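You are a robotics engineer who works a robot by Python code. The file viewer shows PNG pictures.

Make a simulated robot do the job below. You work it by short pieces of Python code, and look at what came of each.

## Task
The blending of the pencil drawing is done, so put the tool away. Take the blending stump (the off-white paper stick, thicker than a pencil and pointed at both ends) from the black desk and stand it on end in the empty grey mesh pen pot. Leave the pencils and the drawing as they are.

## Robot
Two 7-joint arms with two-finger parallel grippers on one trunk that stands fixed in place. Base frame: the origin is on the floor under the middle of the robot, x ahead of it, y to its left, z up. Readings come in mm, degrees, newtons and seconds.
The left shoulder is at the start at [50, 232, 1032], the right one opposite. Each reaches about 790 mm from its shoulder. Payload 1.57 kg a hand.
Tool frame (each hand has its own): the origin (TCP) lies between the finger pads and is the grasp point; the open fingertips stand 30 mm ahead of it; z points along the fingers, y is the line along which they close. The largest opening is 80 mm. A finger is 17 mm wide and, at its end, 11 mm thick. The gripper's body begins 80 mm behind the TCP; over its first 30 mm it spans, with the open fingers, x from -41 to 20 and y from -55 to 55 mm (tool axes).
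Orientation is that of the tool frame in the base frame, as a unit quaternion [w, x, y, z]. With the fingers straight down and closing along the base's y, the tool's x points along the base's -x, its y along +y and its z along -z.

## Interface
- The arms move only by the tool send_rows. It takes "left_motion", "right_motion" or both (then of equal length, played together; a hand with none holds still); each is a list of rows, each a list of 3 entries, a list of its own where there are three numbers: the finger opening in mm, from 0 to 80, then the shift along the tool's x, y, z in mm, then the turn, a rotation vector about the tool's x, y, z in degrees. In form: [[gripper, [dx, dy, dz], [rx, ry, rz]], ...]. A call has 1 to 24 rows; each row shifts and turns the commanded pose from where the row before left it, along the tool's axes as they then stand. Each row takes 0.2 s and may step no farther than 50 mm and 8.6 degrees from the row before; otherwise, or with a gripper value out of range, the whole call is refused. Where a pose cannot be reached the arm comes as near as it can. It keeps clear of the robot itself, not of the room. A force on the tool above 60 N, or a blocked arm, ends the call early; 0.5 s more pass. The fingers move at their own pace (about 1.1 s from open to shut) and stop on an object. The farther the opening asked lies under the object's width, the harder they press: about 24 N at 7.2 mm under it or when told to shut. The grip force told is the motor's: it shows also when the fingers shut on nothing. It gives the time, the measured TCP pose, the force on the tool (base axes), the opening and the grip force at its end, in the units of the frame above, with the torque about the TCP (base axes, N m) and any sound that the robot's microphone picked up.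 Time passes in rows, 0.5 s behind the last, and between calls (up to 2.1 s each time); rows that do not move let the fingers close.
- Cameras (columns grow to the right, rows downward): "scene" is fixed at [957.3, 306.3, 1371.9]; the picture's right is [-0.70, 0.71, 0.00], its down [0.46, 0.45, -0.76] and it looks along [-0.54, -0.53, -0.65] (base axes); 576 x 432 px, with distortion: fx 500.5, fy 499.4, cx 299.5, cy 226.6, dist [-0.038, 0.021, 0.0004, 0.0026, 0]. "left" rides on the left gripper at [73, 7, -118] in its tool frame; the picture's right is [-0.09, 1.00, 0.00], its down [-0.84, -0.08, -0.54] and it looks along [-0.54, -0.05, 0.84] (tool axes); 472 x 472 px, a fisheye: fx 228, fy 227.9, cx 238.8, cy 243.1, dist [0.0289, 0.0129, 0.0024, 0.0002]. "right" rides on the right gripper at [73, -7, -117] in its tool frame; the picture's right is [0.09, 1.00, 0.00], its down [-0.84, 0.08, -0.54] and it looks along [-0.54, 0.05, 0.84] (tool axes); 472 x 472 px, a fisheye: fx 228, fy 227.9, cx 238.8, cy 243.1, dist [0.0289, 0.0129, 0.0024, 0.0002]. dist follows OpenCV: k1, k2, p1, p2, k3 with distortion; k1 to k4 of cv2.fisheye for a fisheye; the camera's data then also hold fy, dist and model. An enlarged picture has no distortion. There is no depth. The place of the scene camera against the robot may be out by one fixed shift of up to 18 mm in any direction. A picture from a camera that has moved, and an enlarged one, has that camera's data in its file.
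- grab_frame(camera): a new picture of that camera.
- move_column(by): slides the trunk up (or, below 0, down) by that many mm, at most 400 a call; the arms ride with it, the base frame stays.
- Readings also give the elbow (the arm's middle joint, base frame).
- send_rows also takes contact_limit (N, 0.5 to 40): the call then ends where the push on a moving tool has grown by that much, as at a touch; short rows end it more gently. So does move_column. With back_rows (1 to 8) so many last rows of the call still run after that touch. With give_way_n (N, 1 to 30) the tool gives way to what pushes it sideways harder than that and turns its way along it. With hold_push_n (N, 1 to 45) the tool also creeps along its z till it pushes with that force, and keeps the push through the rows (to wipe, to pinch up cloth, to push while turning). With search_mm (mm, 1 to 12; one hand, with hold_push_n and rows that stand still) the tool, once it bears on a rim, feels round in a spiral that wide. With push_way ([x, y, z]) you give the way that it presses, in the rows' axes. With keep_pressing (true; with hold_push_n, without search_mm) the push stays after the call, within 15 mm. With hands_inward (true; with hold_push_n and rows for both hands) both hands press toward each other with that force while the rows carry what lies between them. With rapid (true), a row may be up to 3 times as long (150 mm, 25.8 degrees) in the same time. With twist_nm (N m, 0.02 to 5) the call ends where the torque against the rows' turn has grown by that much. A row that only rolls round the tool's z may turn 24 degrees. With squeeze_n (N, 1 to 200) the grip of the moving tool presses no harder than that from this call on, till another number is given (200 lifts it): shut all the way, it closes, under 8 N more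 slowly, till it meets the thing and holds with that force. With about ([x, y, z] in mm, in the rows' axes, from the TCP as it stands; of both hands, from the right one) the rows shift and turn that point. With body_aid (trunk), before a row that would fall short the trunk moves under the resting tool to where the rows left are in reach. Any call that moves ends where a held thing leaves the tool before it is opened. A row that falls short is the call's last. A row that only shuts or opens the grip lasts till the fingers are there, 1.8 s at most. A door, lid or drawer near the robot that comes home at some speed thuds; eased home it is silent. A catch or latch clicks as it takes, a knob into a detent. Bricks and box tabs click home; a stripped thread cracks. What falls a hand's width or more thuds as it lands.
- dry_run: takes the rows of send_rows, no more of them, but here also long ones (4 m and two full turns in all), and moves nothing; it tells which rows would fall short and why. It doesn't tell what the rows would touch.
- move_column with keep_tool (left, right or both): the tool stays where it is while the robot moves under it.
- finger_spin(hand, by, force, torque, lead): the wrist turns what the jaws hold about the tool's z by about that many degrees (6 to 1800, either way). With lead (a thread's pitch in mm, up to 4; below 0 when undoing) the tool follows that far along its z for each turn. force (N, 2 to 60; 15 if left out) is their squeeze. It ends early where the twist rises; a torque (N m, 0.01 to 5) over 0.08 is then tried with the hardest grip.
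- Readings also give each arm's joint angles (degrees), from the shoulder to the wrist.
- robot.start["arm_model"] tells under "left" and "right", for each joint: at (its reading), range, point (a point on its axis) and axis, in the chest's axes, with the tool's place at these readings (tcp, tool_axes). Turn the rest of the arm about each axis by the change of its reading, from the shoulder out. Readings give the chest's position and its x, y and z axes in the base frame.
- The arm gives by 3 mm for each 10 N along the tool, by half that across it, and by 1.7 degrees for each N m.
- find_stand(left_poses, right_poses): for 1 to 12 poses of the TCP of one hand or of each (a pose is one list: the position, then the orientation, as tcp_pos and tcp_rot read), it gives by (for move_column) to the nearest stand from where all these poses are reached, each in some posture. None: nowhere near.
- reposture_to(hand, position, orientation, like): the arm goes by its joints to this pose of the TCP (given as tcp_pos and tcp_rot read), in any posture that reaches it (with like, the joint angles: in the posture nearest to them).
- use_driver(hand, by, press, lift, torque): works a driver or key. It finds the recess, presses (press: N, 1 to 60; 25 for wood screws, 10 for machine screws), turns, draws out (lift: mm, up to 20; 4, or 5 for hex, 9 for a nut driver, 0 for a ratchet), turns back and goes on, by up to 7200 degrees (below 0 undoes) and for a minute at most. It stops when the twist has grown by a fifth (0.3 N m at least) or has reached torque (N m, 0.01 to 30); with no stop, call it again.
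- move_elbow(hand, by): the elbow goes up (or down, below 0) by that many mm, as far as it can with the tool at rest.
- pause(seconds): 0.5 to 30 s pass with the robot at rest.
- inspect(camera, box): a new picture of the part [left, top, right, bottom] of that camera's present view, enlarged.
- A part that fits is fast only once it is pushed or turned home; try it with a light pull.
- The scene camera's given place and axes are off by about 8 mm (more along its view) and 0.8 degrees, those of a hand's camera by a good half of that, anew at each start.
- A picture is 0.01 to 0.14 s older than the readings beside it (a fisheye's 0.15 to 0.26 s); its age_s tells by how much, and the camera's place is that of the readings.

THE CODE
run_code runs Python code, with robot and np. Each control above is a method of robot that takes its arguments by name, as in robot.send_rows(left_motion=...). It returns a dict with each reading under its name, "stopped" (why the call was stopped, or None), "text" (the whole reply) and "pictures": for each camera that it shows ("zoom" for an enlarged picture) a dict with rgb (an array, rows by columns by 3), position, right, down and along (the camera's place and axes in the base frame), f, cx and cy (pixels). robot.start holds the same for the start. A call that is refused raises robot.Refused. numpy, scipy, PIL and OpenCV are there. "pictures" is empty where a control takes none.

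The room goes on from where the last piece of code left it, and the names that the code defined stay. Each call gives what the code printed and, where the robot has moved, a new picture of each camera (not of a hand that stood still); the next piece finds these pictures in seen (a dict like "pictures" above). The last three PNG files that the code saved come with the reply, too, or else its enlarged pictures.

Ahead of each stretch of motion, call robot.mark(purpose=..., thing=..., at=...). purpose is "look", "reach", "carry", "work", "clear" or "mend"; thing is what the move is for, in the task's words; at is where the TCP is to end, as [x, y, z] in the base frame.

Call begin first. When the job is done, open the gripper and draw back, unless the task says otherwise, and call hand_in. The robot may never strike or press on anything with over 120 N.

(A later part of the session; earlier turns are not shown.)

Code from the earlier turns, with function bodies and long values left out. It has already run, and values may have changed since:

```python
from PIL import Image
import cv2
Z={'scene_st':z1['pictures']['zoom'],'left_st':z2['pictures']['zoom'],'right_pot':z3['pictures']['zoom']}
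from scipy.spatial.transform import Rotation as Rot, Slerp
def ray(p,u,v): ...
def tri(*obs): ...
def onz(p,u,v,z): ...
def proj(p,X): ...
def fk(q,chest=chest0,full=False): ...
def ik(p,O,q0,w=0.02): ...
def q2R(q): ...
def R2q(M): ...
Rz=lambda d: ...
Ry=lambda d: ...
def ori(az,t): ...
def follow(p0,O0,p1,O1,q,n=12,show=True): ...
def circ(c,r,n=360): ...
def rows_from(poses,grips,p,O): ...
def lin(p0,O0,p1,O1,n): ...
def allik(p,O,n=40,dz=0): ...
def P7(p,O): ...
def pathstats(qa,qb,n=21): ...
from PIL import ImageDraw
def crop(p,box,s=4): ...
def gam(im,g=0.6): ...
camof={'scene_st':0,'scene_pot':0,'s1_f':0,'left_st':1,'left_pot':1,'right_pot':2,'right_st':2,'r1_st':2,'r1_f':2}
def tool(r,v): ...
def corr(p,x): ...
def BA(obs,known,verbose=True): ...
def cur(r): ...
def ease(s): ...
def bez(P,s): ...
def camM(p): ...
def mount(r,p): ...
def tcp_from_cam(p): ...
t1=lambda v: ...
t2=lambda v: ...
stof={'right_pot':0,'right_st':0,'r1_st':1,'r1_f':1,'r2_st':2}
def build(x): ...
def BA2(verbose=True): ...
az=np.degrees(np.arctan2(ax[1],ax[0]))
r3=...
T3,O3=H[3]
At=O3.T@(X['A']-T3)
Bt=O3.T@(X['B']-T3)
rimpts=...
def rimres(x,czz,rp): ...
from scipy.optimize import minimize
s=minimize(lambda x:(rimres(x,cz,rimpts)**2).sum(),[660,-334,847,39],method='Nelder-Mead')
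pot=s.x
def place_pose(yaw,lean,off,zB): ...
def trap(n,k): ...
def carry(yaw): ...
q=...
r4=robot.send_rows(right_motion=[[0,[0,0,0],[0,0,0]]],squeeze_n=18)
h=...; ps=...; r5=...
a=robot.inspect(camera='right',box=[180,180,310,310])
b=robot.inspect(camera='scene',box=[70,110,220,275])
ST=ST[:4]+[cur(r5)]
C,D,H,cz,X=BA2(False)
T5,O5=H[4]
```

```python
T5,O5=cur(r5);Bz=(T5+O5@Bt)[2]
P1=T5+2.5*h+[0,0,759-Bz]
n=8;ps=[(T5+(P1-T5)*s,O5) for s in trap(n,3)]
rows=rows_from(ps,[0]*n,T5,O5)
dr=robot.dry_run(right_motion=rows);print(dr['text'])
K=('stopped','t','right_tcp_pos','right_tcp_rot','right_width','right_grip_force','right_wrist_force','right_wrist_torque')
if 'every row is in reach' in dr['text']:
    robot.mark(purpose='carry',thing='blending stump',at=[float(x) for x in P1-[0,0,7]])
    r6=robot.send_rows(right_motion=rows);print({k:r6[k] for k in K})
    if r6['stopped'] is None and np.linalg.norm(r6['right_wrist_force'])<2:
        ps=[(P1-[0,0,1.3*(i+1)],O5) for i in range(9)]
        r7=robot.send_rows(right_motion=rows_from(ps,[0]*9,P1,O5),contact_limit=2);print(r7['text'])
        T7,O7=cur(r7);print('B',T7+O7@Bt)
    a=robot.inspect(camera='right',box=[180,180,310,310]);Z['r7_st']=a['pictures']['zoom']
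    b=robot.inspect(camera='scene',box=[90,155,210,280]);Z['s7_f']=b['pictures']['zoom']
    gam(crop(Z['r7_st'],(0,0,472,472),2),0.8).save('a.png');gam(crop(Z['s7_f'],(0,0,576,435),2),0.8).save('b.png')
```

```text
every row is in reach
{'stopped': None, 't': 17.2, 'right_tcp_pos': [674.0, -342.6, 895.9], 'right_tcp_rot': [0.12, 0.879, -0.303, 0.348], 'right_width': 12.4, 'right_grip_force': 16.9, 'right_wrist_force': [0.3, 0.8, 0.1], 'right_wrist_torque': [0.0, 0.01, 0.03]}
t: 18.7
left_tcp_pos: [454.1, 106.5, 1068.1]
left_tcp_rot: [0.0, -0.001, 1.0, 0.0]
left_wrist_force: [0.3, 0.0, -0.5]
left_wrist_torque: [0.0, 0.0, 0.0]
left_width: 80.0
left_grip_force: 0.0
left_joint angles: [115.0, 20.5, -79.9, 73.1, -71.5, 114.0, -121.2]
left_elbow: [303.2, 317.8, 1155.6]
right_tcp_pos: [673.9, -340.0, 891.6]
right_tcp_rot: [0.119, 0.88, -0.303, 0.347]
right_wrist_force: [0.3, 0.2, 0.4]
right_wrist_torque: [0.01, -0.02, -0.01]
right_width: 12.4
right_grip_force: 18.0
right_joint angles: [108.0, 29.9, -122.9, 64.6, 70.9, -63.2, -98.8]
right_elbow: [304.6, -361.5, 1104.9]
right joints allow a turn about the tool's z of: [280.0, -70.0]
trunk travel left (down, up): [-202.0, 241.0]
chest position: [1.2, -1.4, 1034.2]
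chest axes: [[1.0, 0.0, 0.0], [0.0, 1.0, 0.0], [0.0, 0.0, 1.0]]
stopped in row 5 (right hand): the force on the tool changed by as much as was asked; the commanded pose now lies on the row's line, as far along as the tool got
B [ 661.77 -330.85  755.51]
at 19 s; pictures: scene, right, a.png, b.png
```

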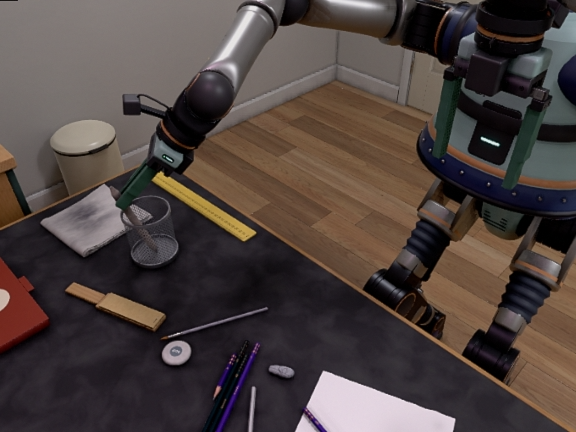

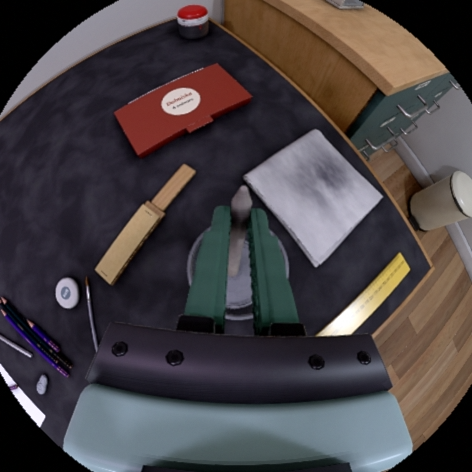

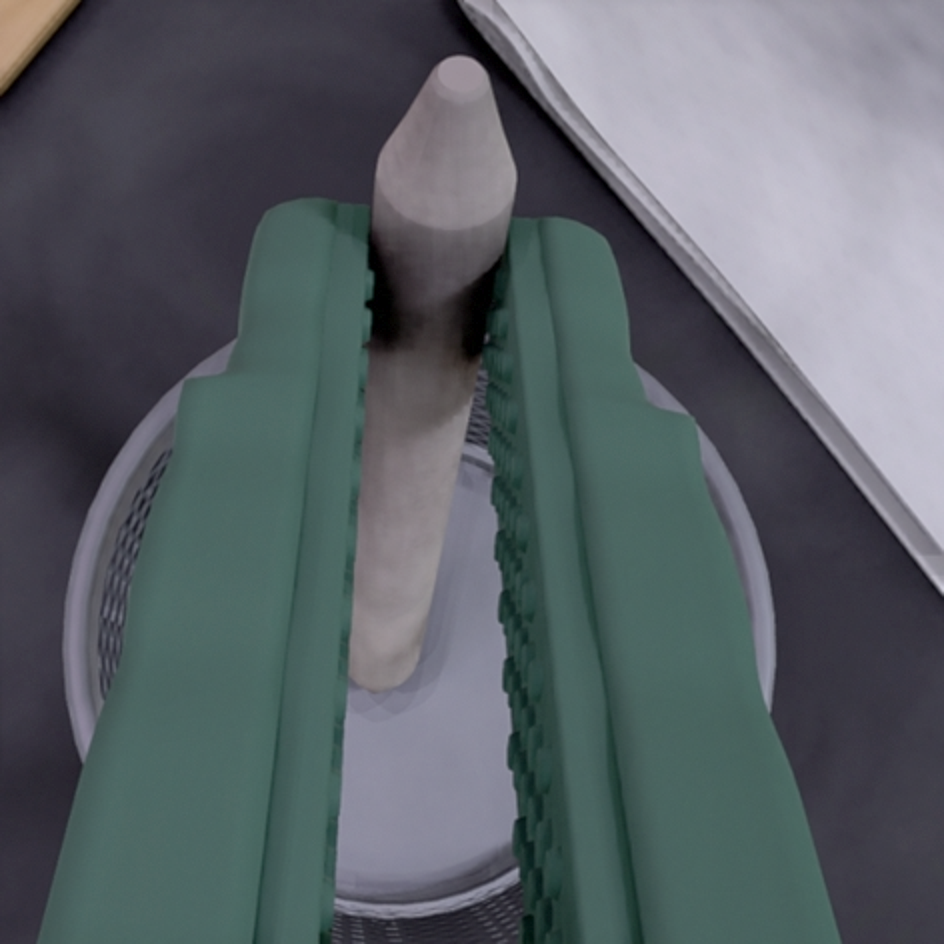

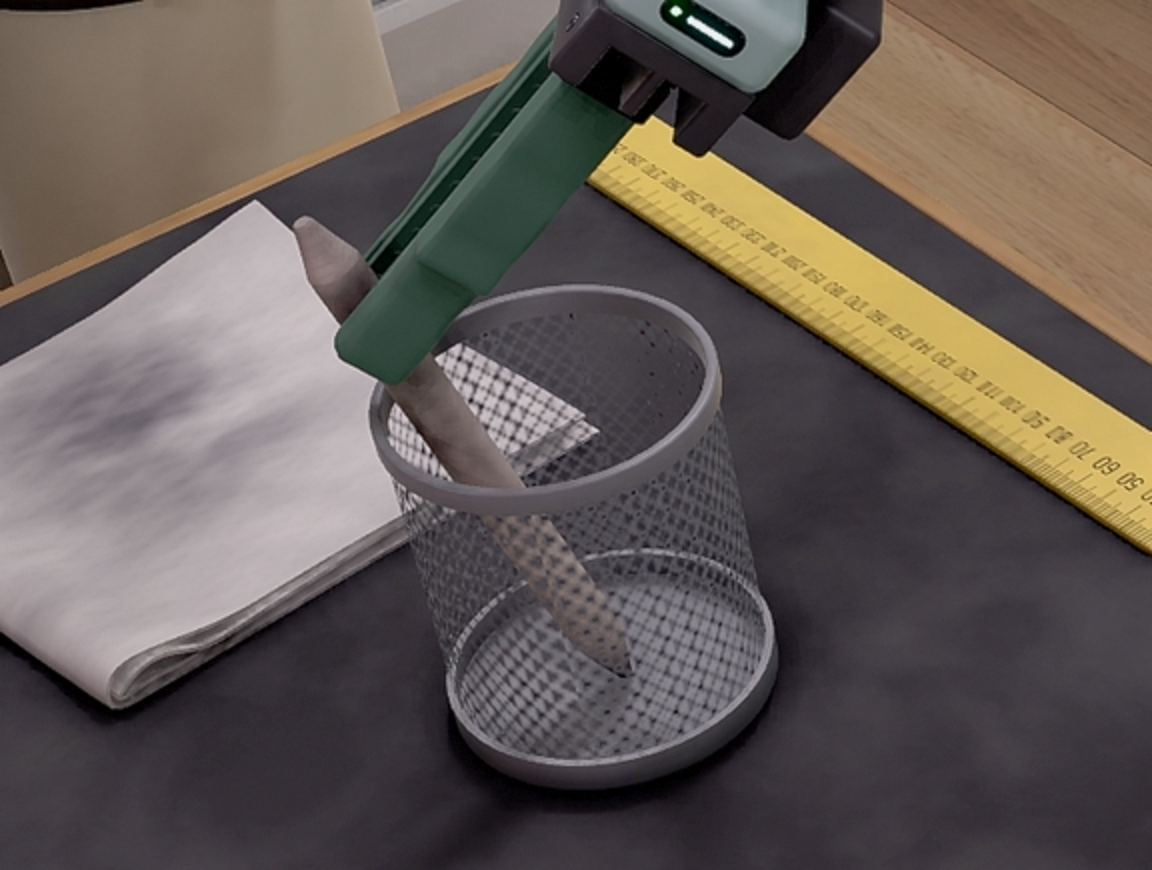

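```python
T7,O7=cur(r7)
Pe=T7-120*O7[:,2]+[0,0,35]
n=8;ss=[ease((i+1)/n) for i in range(n)]
ps=[(T7,O7)]*3+[(bez([T7,T7-70*O7[:,2],Pe],s),O7) for s in ss]
rows=rows_from(ps,[22,32,36,36,40,50,62,74,80,80,80],T7,O7)
dr=robot.dry_run(right_motion=rows);print(dr['text'])
if 'every row is in reach' in dr['text']:
    robot.mark(purpose='clear',thing='blending stump',at=[float(x) for x in Pe])
    r8=robot.send_rows(right_motion=rows);print(r8['text'])
    b=robot.inspect(camera='scene',box=[90,155,210,280]);Z['s8']=b['pictures']['zoom']
    a=robot.inspect(camera='right',box=[170,170,310,310]);Z['r8']=a['pictures']['zoom']
    c=robot.inspect(camera='scene',box=[190,310,370,432]);Z['s8_st']=c['pictures']['zoom']
```

```text
every row is in reach
t: 21.8
left_tcp_pos: [454.2, 106.4, 1068.0]
left_tcp_rot: [0.0, -0.001, 1.0, 0.0]
left_wrist_force: [0.6, 0.0, 0.5]
left_wrist_torque: [0.01, 0.02, 0.01]
left_width: 80.0
left_grip_force: 0.1
left_joint angles: [114.9, 20.5, -79.9, 73.3, -71.5, 113.9, -121.2]
left_elbow: [303.2, 317.8, 1155.6]
right_tcp_pos: [609.4, -288.3, 1014.0]
right_tcp_rot: [0.122, 0.879, -0.303, 0.348]
right_wrist_force: [0.1, 1.0, 1.1]
right_wrist_torque: [-0.04, 0.02, -0.02]
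right_width: 80.2
right_grip_force: 0.0
right_joint angles: [124.1, 32.0, -118.1, 80.7, 76.4, -80.6, -96.3]
right_elbow: [269.5, -371.7, 1172.3]
right joints allow a turn about the tool's z of: [270.0, -70.0]
trunk travel left (down, up): [-202.0, 241.0]
chest position: [1.2, -1.4, 1035.2]
chest axes: [[1.0, 0.0, 0.0], [0.0, 1.0, 0.0], [0.0, 0.0, 1.0]]
at 22 s; pictures: scene, right, 091_zoom.png, 092_zoom.png, 093_zoom.png
```

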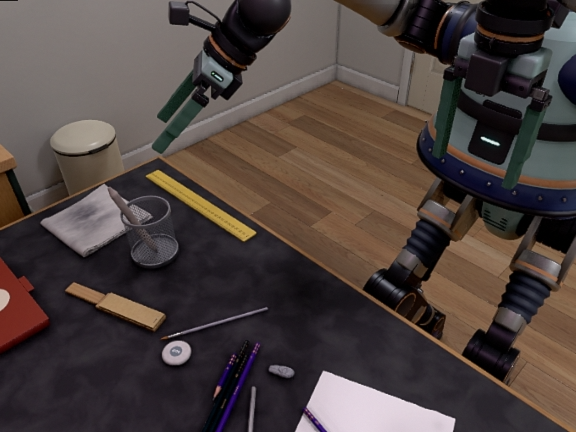

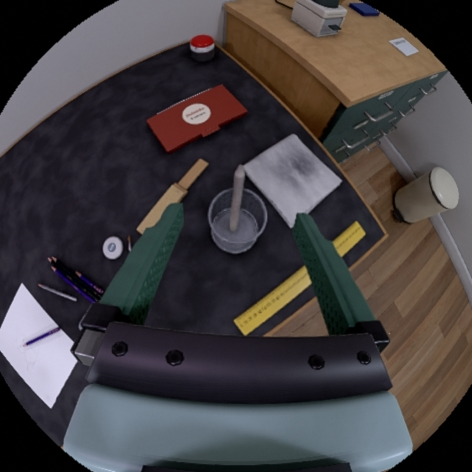

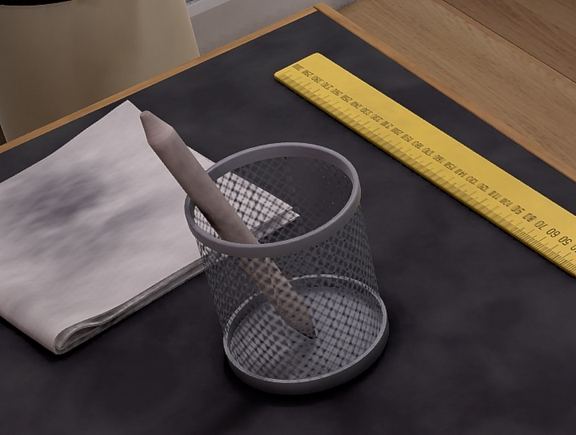

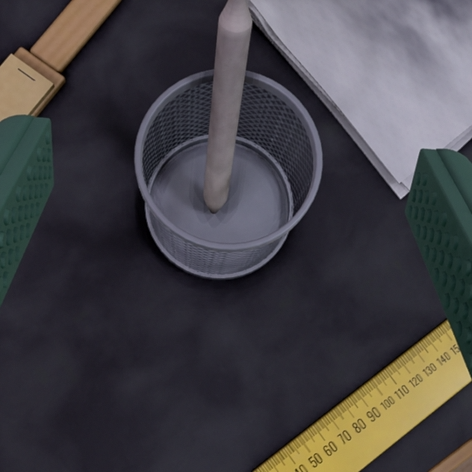

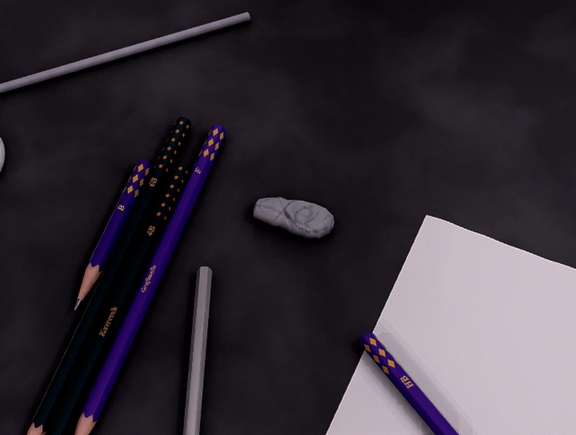

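```python
b2=robot.inspect(camera='scene',box=[90,155,210,280])['pictures']['zoom']
def diff(a,b):
    f=lambda x:cv2.GaussianBlur(x.astype(np.float32),(0,0),1.5).mean(2)
    return np.abs(f(a)-f(b))
print('pot view, max change',diff(b2['rgb'],Z['s8']['rgb']).max())
now=robot.grab_frame(camera='scene')['pictures']['scene']['rgb']
d=diff(now,robot.start['pictures']['scene']['rgb'])
Image.fromarray(np.clip(d*5,0,255).astype(np.uint8)).resize((864,648)).save('diff.png')
Image.fromarray(b2['rgb']).save('final.png')
```

```text
pot view, max change 1.005188
at 22 s; pictures: diff.png, final.png
```

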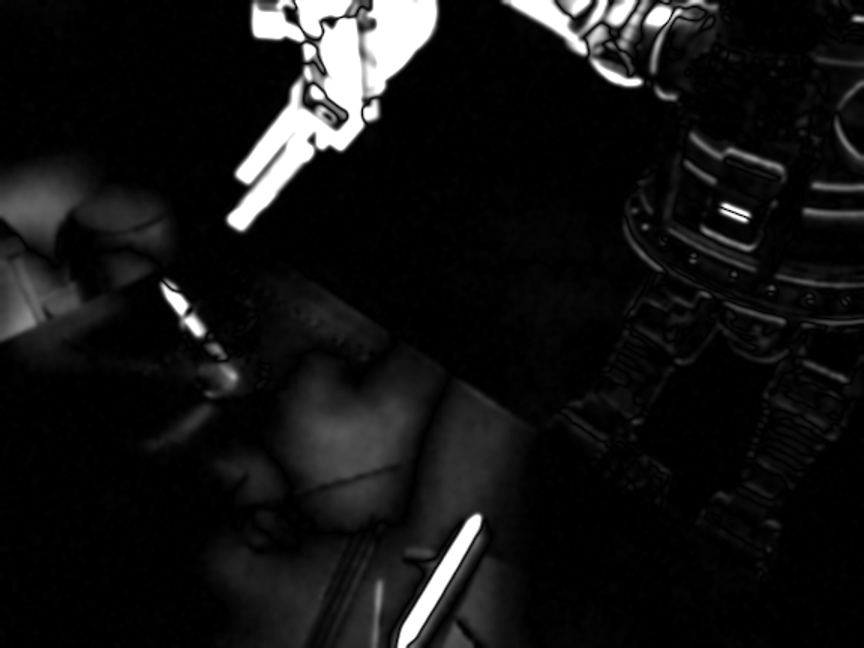

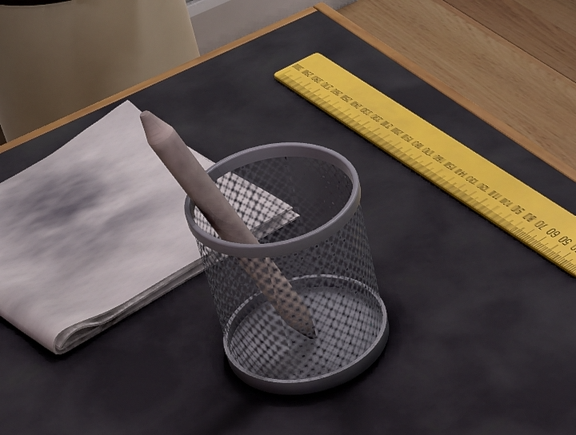

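Request:
hand_in()

```text
Handed in.
```

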